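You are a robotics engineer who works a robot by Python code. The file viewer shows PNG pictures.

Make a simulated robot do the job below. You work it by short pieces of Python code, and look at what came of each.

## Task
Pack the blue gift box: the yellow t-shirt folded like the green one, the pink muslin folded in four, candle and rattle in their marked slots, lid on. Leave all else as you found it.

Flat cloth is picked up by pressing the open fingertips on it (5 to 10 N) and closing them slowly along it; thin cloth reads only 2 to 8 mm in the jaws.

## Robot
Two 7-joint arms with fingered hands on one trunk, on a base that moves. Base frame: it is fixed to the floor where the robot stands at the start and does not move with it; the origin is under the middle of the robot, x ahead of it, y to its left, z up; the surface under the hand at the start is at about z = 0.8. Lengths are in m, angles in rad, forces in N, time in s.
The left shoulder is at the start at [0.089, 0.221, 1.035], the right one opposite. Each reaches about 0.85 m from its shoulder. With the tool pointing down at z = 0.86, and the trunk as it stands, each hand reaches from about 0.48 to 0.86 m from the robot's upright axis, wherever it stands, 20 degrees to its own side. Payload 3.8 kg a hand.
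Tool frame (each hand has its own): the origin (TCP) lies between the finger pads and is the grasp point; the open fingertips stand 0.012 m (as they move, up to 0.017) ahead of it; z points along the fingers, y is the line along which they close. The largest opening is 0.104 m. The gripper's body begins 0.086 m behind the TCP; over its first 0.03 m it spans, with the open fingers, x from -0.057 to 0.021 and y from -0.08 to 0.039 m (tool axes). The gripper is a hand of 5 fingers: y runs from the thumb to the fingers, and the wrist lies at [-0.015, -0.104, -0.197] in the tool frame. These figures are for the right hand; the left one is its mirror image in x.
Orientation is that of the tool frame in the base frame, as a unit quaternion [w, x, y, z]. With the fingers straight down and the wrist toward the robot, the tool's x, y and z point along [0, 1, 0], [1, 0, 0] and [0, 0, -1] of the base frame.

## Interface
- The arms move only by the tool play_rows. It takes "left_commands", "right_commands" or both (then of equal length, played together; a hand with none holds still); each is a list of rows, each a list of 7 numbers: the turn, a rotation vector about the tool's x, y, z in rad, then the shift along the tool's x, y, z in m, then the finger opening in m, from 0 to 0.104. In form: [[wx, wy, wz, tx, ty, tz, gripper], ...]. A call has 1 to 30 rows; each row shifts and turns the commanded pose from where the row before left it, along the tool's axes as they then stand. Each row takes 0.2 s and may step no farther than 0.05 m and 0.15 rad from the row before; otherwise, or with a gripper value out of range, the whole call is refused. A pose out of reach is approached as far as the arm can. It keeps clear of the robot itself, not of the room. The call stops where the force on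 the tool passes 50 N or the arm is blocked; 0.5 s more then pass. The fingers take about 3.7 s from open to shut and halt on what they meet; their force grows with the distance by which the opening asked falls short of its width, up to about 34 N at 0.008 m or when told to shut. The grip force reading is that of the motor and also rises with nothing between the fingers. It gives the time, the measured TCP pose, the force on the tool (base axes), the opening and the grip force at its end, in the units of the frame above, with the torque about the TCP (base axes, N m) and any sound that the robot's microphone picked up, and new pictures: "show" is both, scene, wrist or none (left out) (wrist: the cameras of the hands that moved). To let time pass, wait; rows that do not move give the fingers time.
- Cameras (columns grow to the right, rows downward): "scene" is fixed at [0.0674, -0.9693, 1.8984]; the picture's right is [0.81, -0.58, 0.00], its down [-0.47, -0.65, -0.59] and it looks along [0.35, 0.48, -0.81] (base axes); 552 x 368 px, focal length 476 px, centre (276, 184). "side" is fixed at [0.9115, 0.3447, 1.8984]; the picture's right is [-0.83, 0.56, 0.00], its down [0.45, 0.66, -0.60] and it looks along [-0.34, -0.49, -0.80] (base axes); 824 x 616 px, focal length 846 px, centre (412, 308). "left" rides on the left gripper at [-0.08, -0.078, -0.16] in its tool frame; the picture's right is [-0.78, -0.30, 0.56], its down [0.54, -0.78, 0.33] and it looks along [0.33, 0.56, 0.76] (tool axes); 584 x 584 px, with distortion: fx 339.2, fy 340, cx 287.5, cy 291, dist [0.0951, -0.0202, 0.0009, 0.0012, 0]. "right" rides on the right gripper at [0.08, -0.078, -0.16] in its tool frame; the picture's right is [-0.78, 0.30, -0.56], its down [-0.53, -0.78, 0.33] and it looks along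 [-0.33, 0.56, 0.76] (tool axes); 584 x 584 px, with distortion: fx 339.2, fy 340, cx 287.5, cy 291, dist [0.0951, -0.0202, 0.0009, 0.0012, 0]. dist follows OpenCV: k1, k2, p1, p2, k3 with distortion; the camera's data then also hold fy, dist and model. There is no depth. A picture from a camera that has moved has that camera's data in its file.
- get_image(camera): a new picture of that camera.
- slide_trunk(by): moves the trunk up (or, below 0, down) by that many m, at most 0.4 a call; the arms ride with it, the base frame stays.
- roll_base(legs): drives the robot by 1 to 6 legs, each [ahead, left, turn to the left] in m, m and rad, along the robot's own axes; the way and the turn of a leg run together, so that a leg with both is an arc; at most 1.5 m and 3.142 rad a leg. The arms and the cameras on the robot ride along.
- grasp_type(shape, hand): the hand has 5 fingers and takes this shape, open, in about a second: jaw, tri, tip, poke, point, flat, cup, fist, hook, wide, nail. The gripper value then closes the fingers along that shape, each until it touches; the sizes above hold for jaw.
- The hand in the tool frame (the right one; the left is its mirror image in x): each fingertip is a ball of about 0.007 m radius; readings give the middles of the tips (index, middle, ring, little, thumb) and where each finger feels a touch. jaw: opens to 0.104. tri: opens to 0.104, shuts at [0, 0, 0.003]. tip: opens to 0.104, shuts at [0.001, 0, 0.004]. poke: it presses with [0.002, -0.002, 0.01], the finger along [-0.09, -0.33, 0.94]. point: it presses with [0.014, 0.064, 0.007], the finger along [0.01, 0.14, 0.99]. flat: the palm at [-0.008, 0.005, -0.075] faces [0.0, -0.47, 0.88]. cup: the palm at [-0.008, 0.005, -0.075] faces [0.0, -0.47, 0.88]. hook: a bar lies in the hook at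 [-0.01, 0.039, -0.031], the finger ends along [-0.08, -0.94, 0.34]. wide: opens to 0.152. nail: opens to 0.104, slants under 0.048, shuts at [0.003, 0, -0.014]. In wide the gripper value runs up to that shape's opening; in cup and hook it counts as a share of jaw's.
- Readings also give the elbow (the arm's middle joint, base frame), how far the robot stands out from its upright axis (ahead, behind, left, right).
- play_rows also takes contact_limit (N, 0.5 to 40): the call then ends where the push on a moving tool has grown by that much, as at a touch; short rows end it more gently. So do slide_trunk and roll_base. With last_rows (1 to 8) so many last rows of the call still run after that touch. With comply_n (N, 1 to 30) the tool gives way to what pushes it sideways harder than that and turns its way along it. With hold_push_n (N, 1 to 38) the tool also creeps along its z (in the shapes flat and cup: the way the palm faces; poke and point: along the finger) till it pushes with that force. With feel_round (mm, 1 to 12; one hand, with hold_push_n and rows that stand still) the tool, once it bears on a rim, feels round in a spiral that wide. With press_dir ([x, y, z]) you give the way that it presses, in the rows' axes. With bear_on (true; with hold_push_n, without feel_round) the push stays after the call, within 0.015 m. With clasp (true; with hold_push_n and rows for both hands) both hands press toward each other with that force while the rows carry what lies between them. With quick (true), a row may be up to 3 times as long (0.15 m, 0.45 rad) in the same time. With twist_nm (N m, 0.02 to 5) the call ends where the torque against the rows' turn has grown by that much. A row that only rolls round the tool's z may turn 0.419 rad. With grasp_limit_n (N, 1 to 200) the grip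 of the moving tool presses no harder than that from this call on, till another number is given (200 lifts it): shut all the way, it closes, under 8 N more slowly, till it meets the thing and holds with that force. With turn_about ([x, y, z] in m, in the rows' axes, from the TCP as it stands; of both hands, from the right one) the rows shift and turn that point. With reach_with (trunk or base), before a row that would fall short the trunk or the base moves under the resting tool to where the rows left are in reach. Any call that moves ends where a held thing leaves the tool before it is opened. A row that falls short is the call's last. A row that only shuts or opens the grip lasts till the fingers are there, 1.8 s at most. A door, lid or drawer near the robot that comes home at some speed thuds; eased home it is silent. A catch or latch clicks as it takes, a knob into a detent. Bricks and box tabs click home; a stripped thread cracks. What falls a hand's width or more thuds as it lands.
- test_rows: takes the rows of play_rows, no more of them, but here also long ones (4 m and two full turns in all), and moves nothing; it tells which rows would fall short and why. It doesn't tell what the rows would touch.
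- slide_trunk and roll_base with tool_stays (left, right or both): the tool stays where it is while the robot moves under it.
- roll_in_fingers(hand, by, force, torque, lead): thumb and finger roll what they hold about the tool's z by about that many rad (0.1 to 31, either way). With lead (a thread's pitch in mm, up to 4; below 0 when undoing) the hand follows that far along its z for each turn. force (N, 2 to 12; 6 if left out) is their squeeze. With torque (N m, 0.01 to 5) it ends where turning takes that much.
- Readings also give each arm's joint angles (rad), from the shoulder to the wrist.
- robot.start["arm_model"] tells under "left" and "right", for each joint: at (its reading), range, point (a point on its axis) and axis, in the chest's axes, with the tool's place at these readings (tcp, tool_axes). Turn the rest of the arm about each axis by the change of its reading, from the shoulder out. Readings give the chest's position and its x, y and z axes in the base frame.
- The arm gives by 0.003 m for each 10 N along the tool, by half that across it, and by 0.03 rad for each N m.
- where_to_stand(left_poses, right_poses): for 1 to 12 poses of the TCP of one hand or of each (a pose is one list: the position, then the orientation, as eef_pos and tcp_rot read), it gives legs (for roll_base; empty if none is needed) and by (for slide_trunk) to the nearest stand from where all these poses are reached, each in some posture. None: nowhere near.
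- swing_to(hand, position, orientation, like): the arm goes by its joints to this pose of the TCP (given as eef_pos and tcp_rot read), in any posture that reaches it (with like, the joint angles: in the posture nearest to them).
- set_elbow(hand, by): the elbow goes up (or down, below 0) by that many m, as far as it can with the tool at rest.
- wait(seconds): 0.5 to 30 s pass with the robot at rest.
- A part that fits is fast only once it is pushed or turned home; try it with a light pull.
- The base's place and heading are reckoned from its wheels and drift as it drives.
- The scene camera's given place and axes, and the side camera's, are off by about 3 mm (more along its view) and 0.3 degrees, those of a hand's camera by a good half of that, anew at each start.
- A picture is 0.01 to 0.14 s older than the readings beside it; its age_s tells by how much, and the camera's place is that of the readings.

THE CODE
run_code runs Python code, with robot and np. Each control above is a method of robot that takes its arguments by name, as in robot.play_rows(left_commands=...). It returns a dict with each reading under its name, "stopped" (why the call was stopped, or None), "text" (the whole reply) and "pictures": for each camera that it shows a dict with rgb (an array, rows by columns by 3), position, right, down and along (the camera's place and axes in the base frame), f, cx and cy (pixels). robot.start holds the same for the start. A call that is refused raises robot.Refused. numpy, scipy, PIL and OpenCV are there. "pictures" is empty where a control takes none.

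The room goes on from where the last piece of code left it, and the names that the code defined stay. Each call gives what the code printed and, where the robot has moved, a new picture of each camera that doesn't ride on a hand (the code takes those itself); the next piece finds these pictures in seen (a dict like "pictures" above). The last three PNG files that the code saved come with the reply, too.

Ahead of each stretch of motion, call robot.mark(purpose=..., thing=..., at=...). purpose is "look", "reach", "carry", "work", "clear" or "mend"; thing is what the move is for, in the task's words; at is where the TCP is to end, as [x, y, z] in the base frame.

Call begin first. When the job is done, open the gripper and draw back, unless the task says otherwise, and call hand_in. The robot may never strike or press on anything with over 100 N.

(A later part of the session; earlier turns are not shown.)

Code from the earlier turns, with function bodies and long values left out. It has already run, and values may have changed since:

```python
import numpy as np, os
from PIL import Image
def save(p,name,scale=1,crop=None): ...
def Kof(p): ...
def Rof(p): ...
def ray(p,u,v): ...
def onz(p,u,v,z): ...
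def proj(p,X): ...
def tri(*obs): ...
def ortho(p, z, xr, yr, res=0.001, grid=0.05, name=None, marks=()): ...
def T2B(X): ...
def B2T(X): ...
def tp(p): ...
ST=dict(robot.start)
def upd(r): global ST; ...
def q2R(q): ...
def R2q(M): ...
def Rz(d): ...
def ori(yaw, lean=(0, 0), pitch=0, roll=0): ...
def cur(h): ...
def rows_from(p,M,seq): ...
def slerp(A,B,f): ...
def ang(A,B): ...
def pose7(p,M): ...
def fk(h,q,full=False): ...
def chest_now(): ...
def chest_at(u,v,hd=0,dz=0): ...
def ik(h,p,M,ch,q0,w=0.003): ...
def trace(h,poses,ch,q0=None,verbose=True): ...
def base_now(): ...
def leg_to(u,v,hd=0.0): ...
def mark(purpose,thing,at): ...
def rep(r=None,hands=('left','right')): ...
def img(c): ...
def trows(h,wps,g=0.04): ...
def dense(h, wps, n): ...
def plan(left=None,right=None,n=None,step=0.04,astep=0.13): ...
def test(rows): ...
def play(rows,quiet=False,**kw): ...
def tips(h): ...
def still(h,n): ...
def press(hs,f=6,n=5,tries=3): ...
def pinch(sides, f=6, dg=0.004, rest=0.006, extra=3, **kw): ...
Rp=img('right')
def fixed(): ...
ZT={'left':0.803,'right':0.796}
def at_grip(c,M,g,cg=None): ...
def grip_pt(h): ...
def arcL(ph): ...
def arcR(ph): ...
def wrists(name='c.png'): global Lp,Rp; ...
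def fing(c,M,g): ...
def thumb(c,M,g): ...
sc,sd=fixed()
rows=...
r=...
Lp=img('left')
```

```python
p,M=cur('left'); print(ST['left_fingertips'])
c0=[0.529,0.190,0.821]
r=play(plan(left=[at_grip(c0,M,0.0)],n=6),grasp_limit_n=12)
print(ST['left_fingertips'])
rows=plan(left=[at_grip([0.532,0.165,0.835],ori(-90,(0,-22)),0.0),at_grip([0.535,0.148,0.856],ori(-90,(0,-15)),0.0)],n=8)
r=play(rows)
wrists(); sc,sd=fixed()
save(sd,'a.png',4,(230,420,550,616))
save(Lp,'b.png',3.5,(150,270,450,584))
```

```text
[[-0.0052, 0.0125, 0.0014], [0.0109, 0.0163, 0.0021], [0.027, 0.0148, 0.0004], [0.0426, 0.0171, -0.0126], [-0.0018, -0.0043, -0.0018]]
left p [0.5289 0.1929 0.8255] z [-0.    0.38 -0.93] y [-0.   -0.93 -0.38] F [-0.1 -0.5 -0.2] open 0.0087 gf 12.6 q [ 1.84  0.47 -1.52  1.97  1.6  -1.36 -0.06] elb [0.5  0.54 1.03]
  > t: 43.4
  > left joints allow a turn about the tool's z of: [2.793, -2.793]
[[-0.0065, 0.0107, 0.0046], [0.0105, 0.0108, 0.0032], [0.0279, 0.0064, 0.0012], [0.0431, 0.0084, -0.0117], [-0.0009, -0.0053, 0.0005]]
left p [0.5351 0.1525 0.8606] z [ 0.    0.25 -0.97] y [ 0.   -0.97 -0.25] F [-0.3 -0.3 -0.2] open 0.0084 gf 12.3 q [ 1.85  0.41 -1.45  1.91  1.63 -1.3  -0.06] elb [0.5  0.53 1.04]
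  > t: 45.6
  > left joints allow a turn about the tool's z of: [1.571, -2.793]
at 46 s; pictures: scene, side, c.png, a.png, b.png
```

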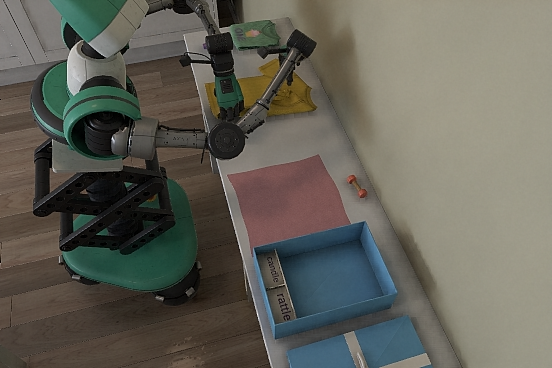

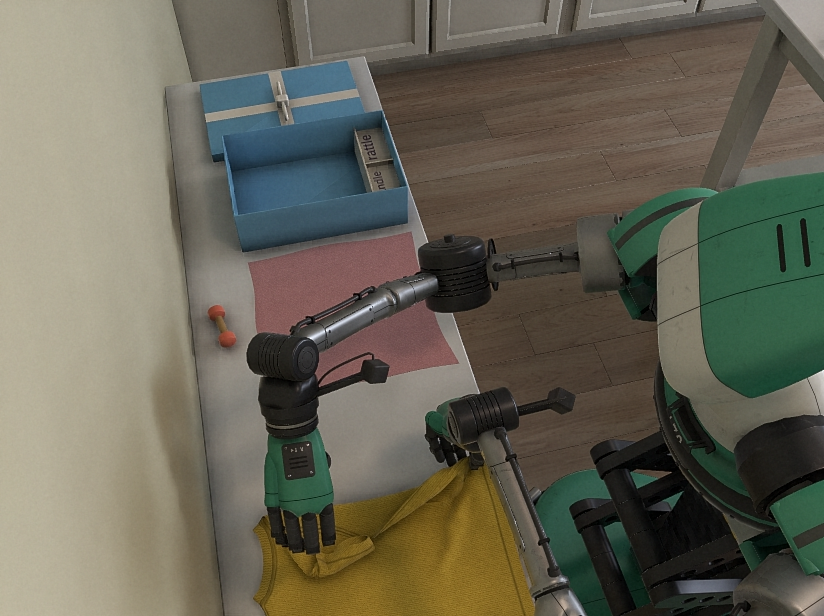

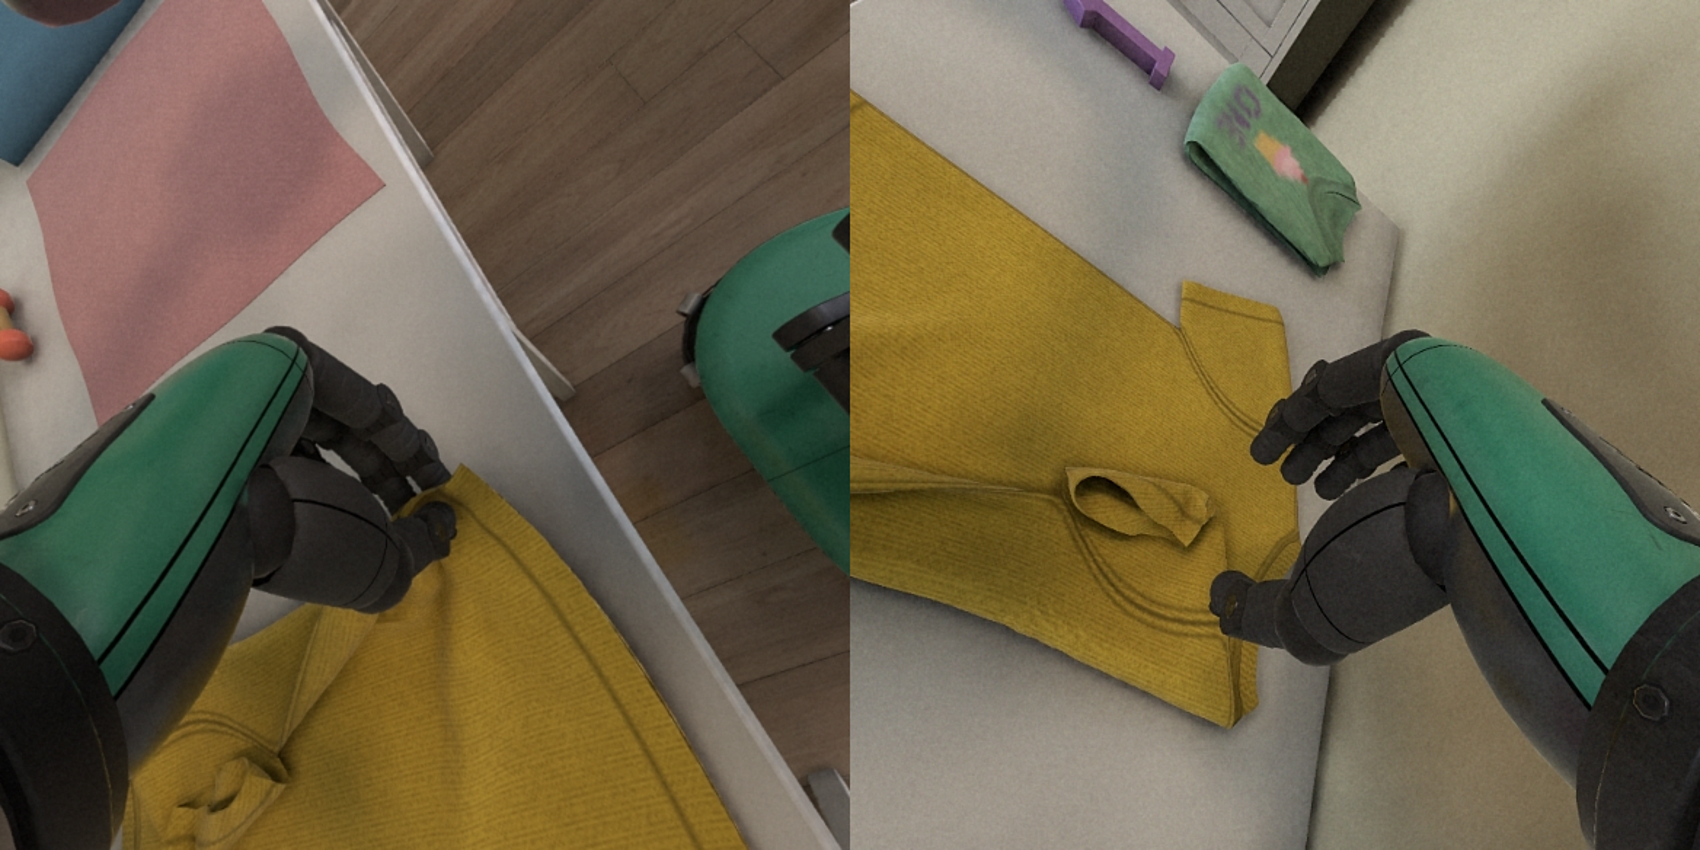

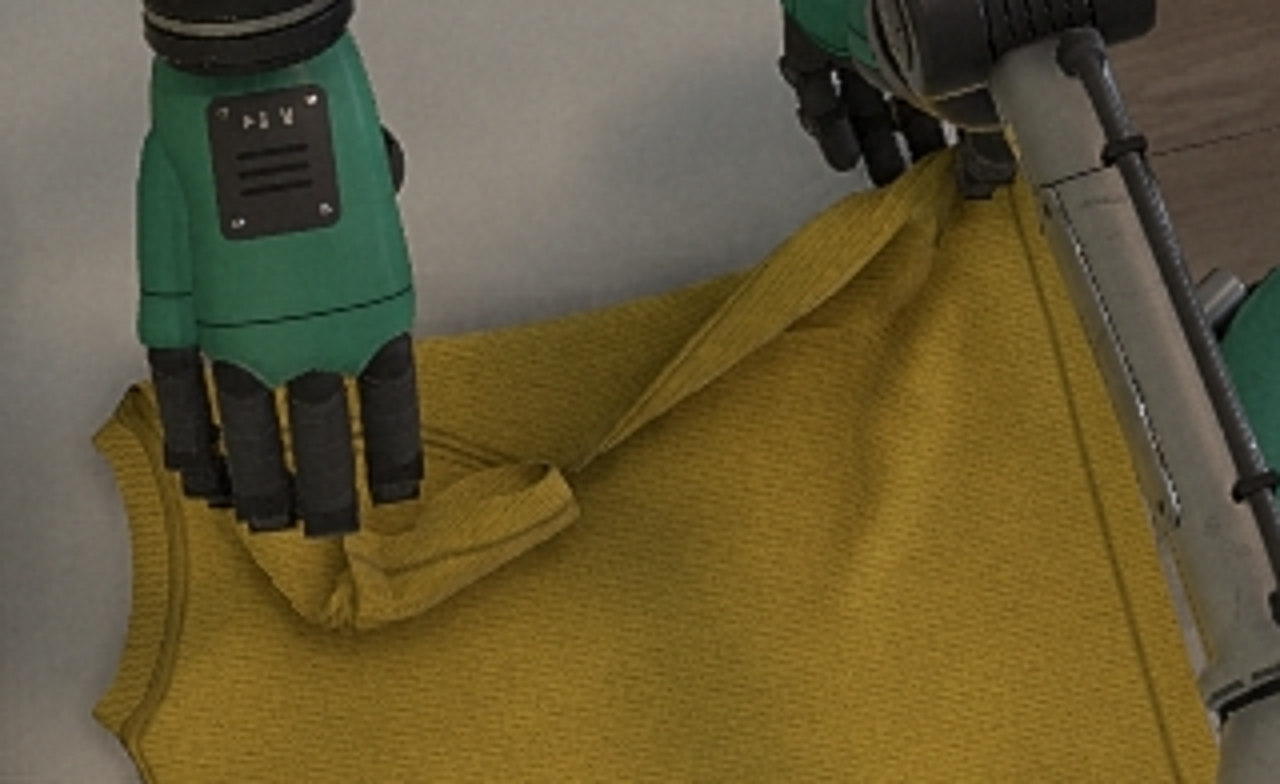

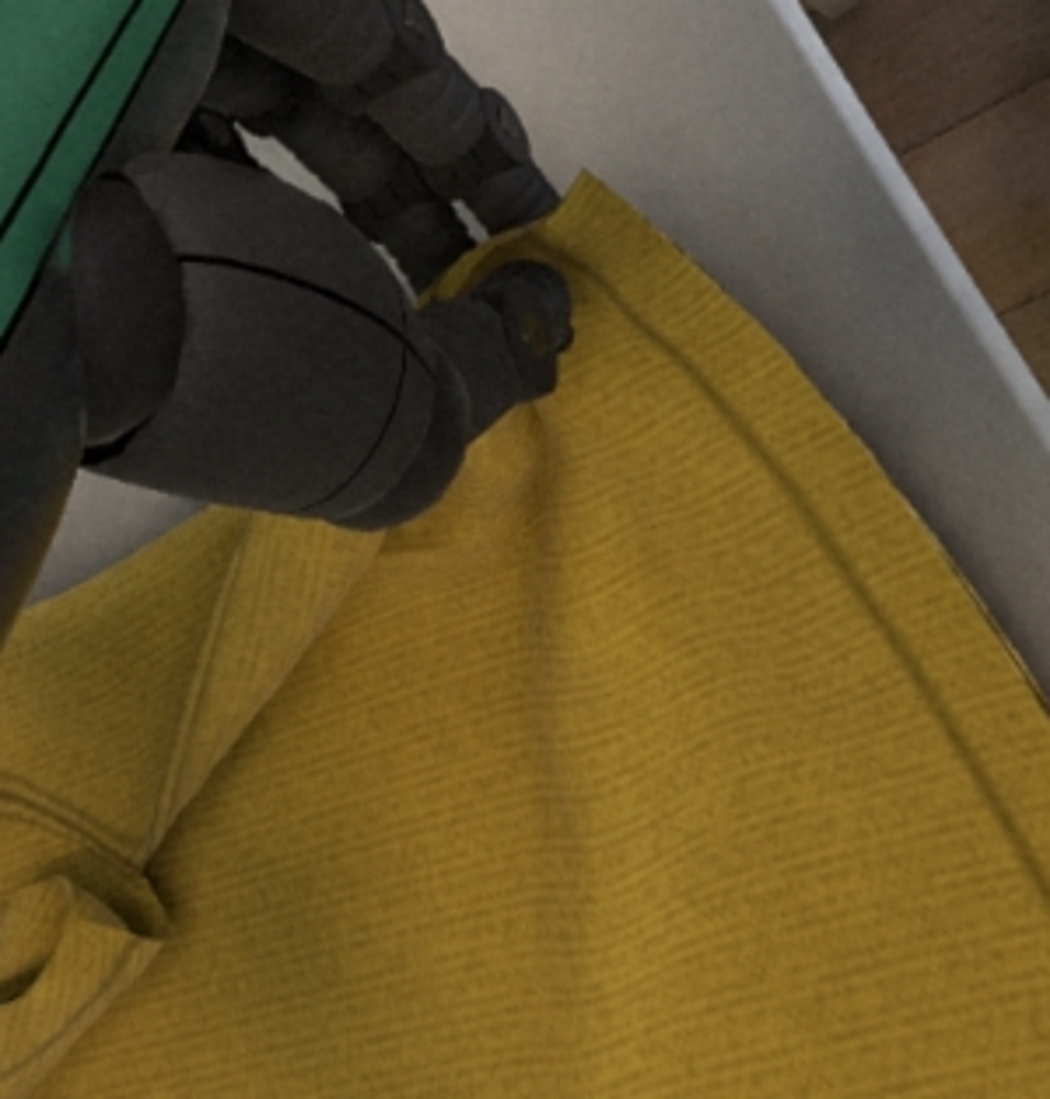

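```python
Image.fromarray(np.hstack([ortho(sc,0.803,(0.44,0.9),(0.05,0.5),0.0006),ortho(sd,0.803,(0.44,0.9),(0.05,0.45),0.0006)])).save('a.png')
ortho(Rp,0.802,(0.45,0.92),(0.05,0.65),0.0005,name='b.png');
save(Rp,'c.png',8,(130,0,250,80))
```

```text
at 46 s; pictures: a.png, b.png, c.png
```

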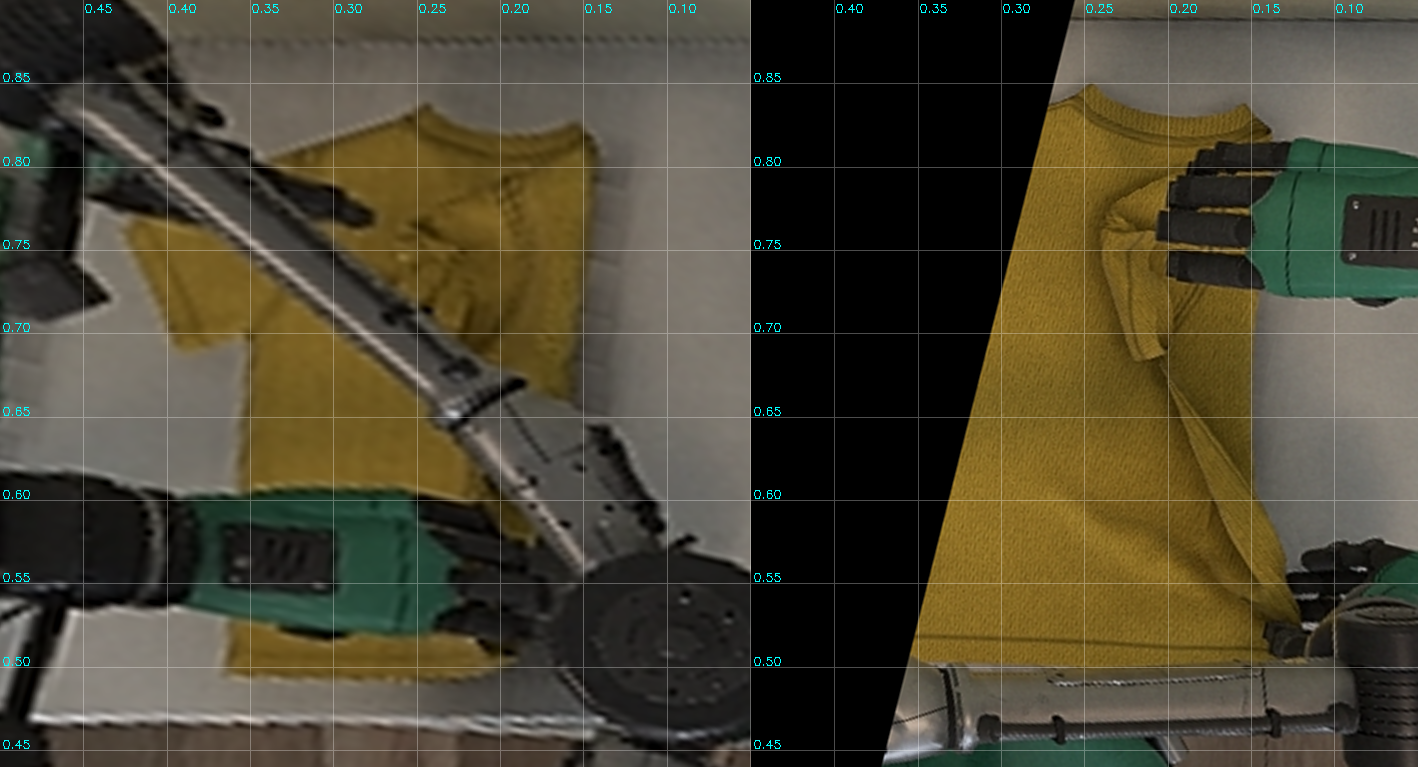

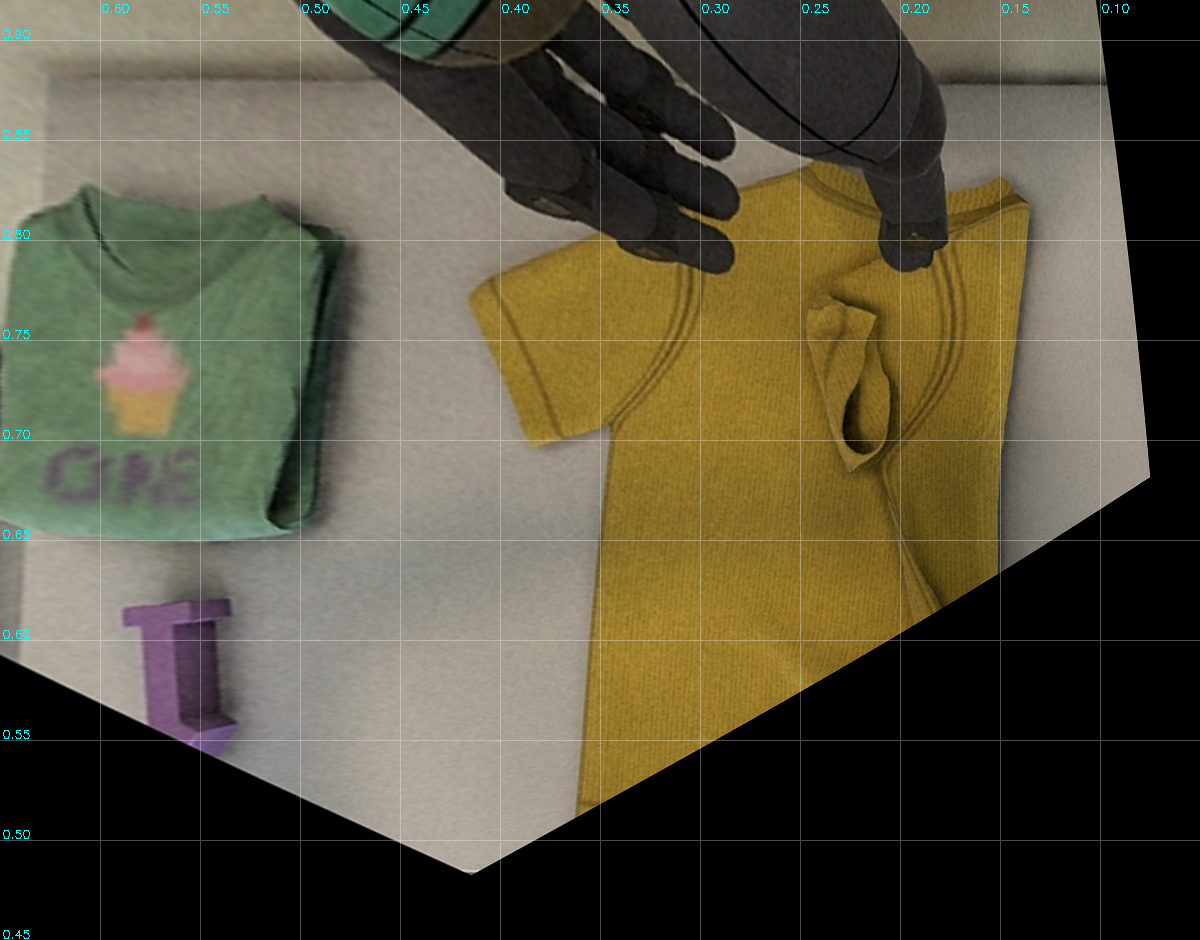

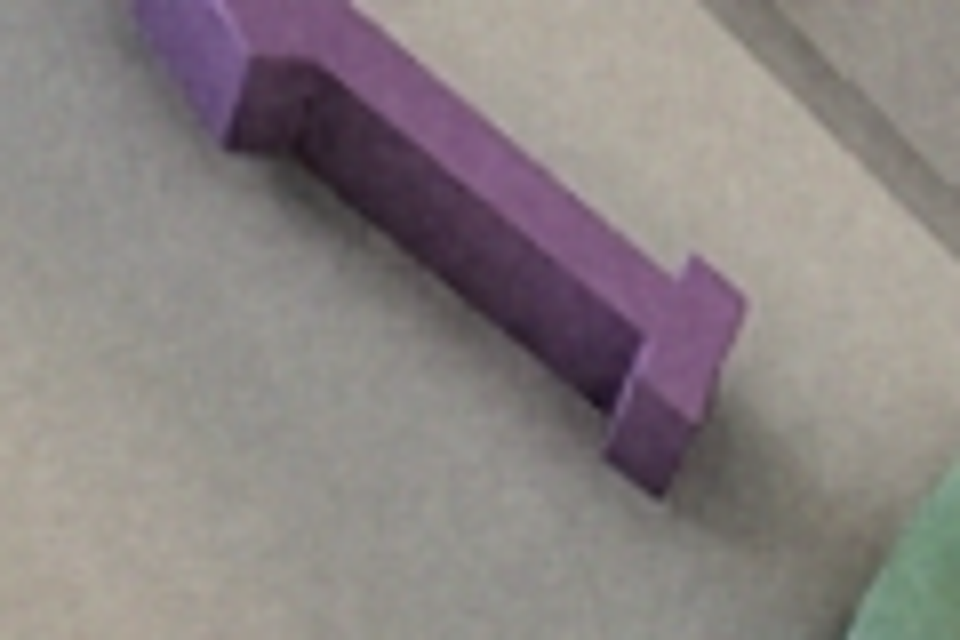

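```python
mark('work','yellow t-shirt',[0.523,0.226,0.826])
rows=plan(left=[at_grip([0.530,0.163,0.850],ori(-90,(0,-5)),0.0),at_grip([0.526,0.196,0.845],ori(-88,(0,12)),0.0),at_grip([0.523,0.223,0.826],ori(-86,(0,26)),0.0)],n=11)
if test(rows): r=play(rows)
wrists(); sc,sd=fixed()
save(sd,'a.png',4,(230,420,550,616))
Image.fromarray(np.hstack([ortho(sc,0.803,(0.44,0.9),(0.05,0.5),0.0006),ortho(Lp,0.805,(0.44,0.9),(0.05,0.45),0.0006)])).save('b.png')
```

```text
rows 11 | every row is in reach
left p [0.5228 0.229  0.827 ] z [-0.01 -0.44 -0.9 ] y [ 0.07 -0.9   0.44] F [0.7 0.1 0.1] open 0.0084 gf 12.1 q [ 1.3   1.12 -1.24  2.25  1.96 -0.64 -0.75] elb [0.36 0.69 0.96]
  > t: 48.6
  > left joints allow a turn about the tool's z of: [2.967, -0.175]
at 49 s; pictures: scene, side, c.png, a.png, b.png
```

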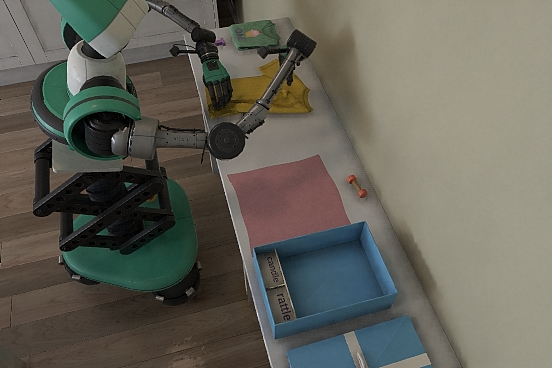

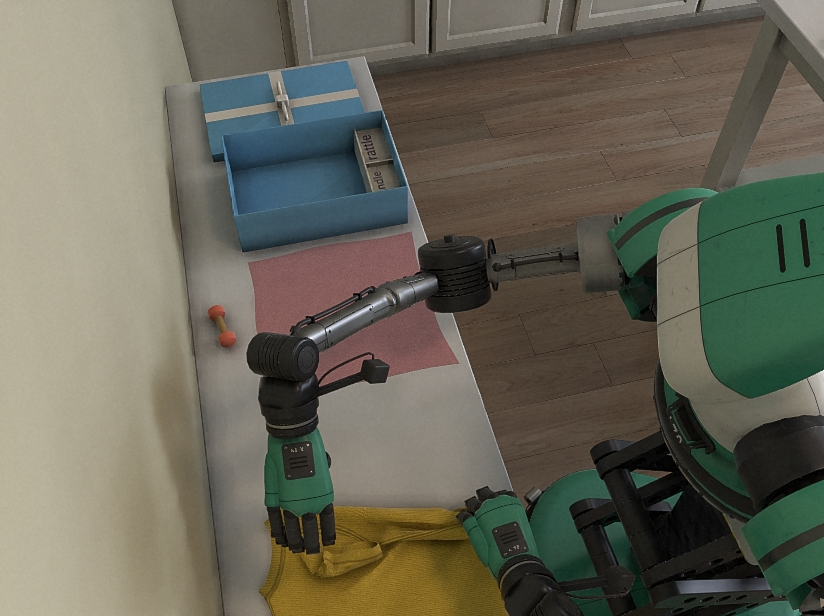

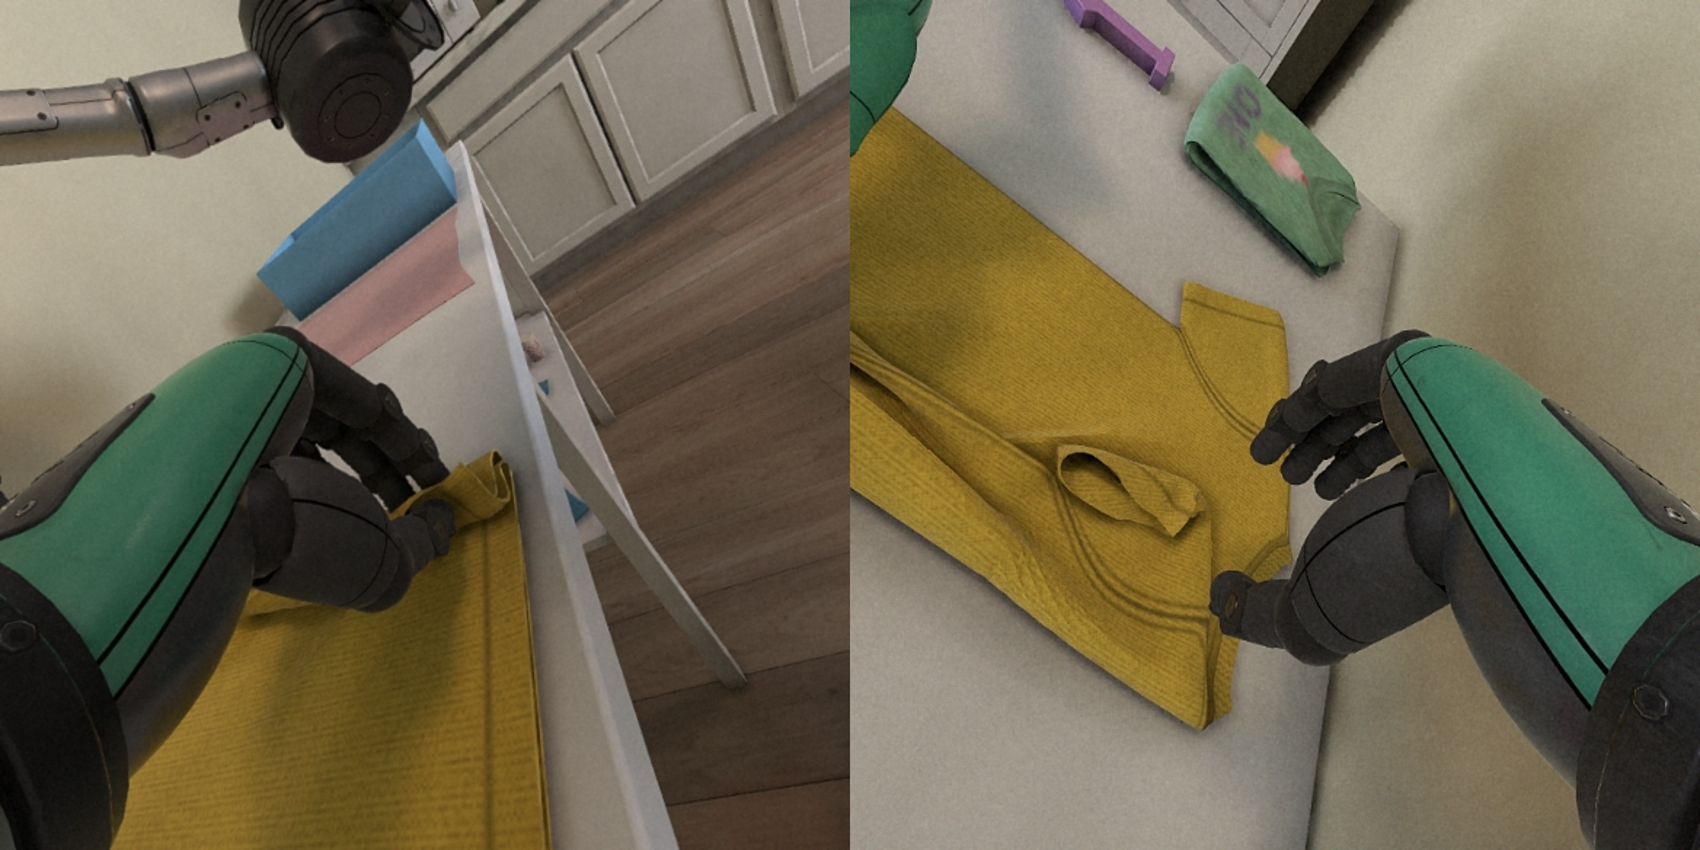

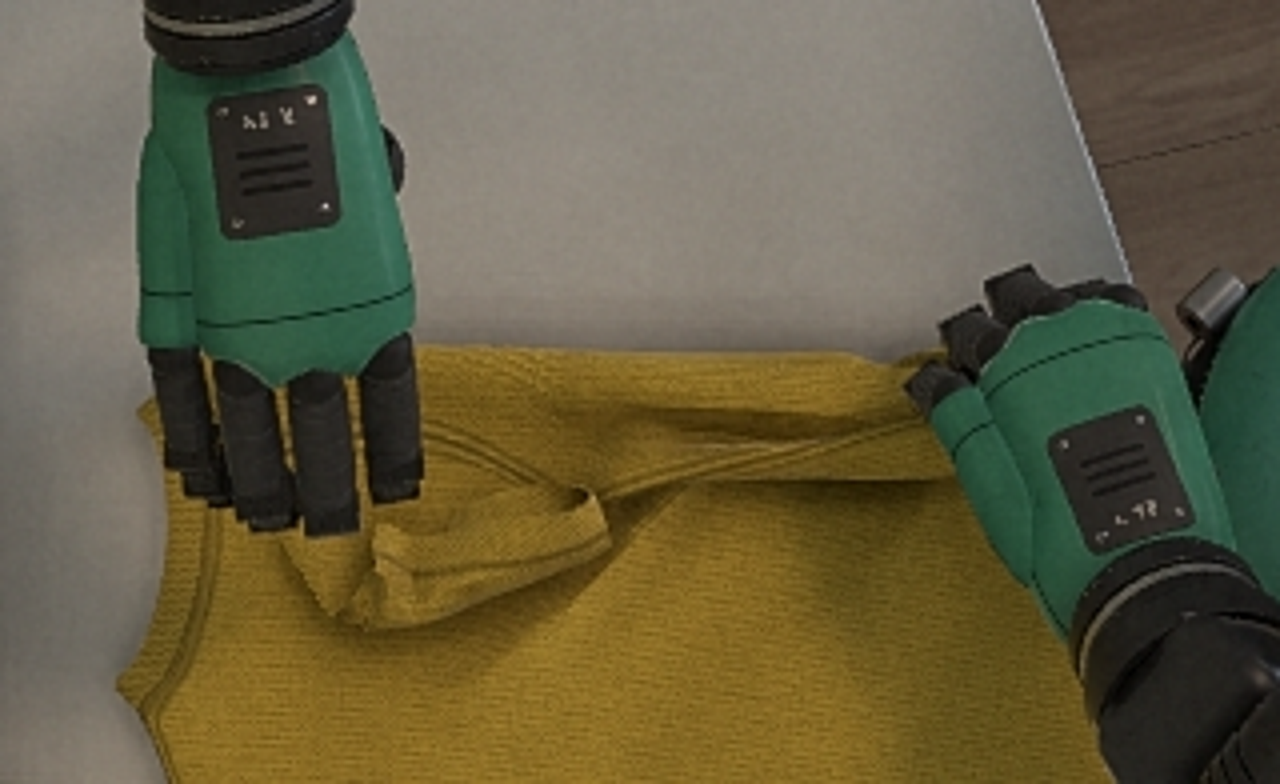

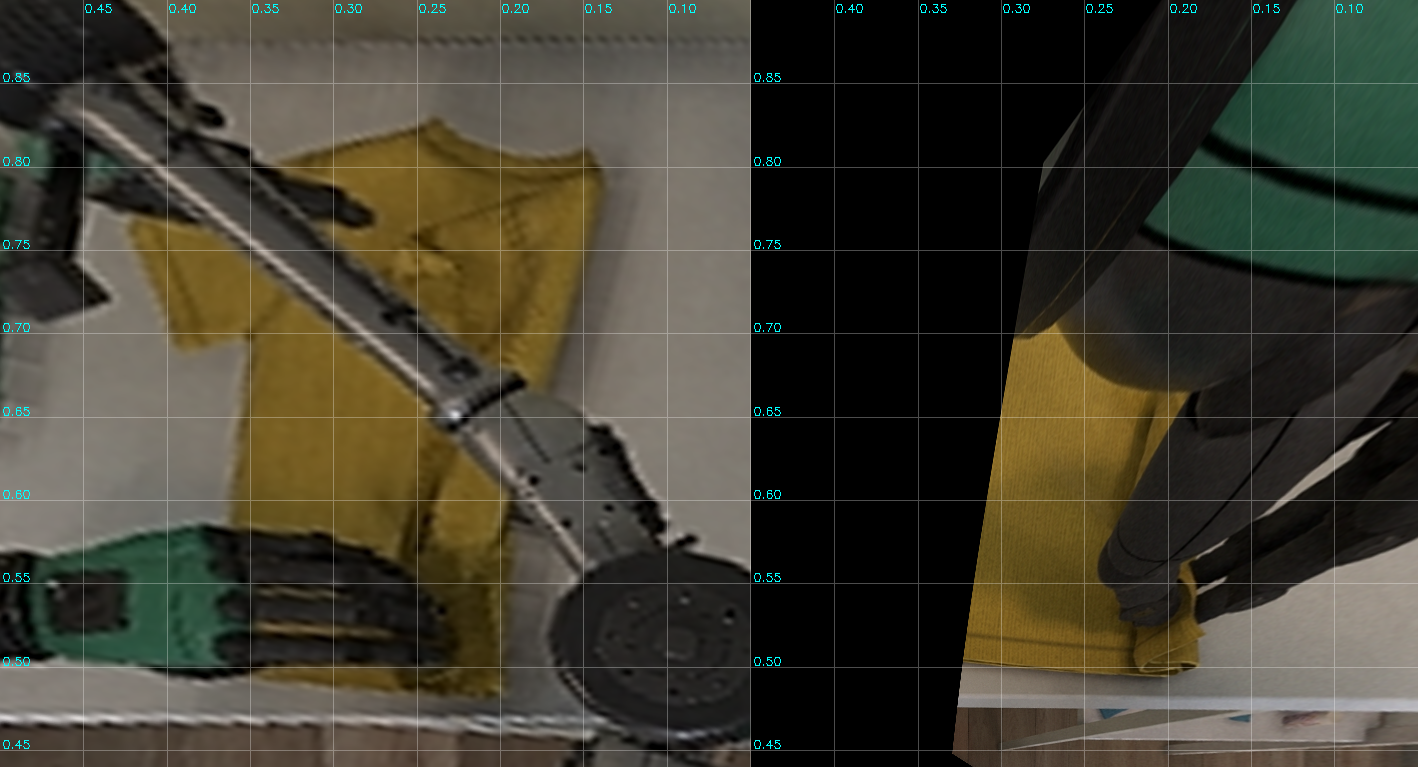

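```python
save(Lp,'a.png',8,(250,290,390,410)); save(Rp,'b.png',3.5,(0,180,330,520)); print(tips('left'),ST['left_fingertips'],Lp['position'])
```

```text
[[0.5174 0.2175 0.8284]
 [0.5341 0.2206 0.8277]
 [0.5508 0.226  0.8288]
 [0.5657 0.2293 0.84  ]
 [0.5215 0.2326 0.8255]] [[-0.0061, 0.0106, 0.0039], [0.0107, 0.0086, 0.003], [0.0277, 0.0054, -0.0005], [0.0423, 0.0084, -0.012], [-0.0011, -0.004, -0.0002]] [0.4386 0.3642 0.9387]
at 49 s; pictures: a.png, b.png
```

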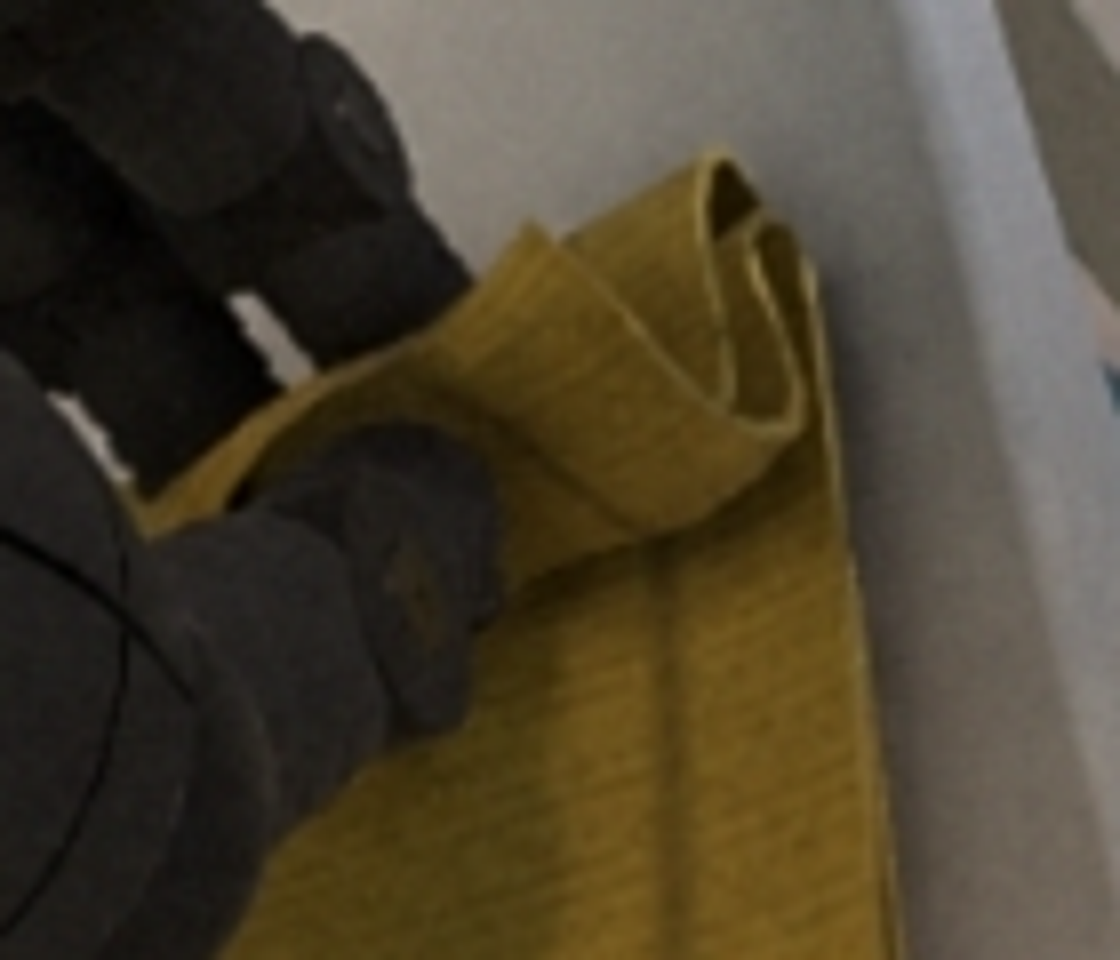

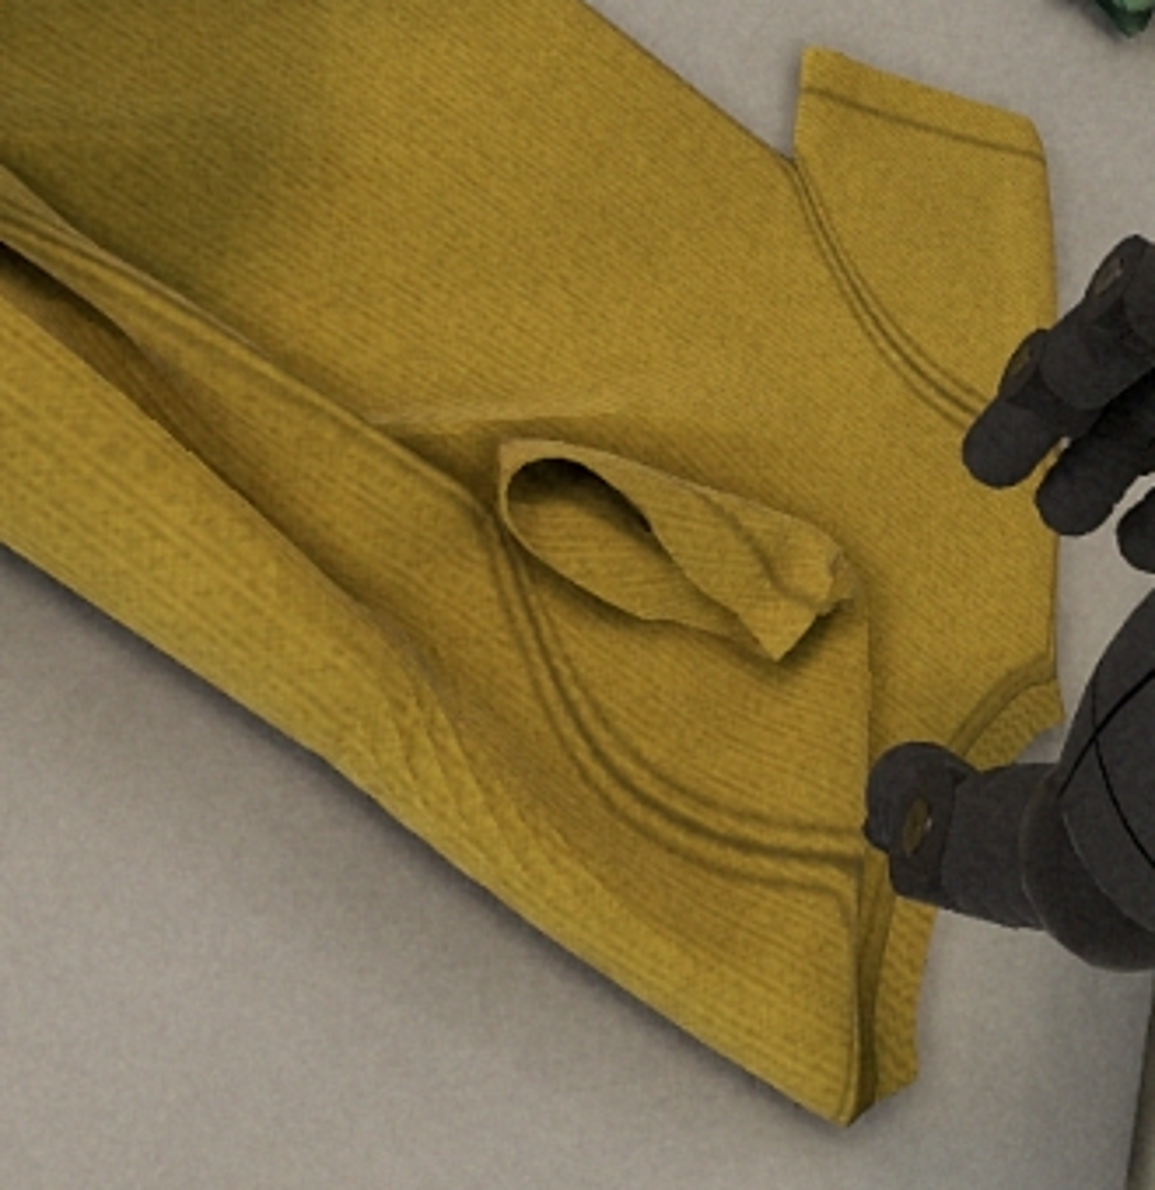

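```python
def onu(p,px,py,u):
    o,d=ray(p,px,py); return o+d*(u-o[0])/d[0]
pts=[(530,220),(640,330),(720,405),(760,437),(800,410),(790,340),(750,260),(770,222),(725,390),(705,280),(700,190),(720,150),(770,210),(810,270),(830,450),(880,800)]
for u in(0.497,0.501):
    print(u,[tuple(np.round(onu(Lp,250+a/8,290+b/8,u)[1:],3)) for a,b in pts].__repr__().replace('np.float64',''))
print(onz(Lp,250+880/8,290+800/8,0.804))
```

```text
0.497 [((0.23), (0.842)), ((0.228), (0.829)), ((0.227), (0.819)), ((0.225), (0.813)), ((0.216), (0.805)), ((0.208), (0.805)), ((0.203), (0.81)), ((0.194), (0.805)), ((0.224), (0.817)), ((0.213), (0.818)), ((0.201), (0.816)), ((0.192), (0.812)), ((0.192), (0.804)), ((0.194), (0.798)), ((0.217), (0.801)), ((0.25), (0.804))]
0.501 [((0.22), (0.835)), ((0.219), (0.821)), ((0.217), (0.81)), ((0.216), (0.804)), ((0.206), (0.796)), ((0.197), (0.796)), ((0.192), (0.801)), ((0.182), (0.795)), ((0.215), (0.809)), ((0.203), (0.81)), ((0.19), (0.808)), ((0.18), (0.803)), ((0.18), (0.795)), ((0.182), (0.789)), ((0.207), (0.792)), ((0.242), (0.795))]
[0.4971 0.2499 0.804 ]
at 49 s; pictures: none, as the robot has not moved
```

```python
mark('mend','yellow t-shirt',[0.53,0.175,0.852])
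Z=ZT['left']
rows=plan(left=[at_grip([0.527,0.195,Z+0.052],ori(-87,(0,20)),0.0),at_grip([0.532,0.150,Z+0.048],ori(-88,(0,5)),0.0),at_grip([0.536,0.130,Z+0.030],ori(-88,(0,-5)),0.0),
                at_grip([0.534,0.146,Z+0.040],ori(-87,(0,15)),0.0),at_grip([0.531,0.172,Z+0.046],ori(-86,(0,36)),0.0)],n=20)
if test(rows): r=play(rows)
wrists(); sc,sd=fixed()
save(sd,'a.png',4,(230,420,550,616))
Image.fromarray(np.hstack([ortho(sc,0.803,(0.44,0.9),(0.05,0.5),0.0006),ortho(Rp,0.802,(0.44,0.9),(0.05,0.45),0.0006)])).save('b.png')
```

```text
rows 20 | every row is in reach
left p [0.5309 0.1773 0.8474] z [ 0.   -0.59 -0.81] y [ 0.07 -0.81  0.59] F [0.4 0.  0.1] open 0.0084 gf 11.9 q [ 1.22  0.99 -1.19  2.2   1.99 -0.52 -0.79] elb [0.38 0.66 0.93]
  > t: 53.1
  > left joints allow a turn about the tool's z of: [2.967, -0.175]
at 53 s; pictures: scene, side, c.png, a.png, b.png
```

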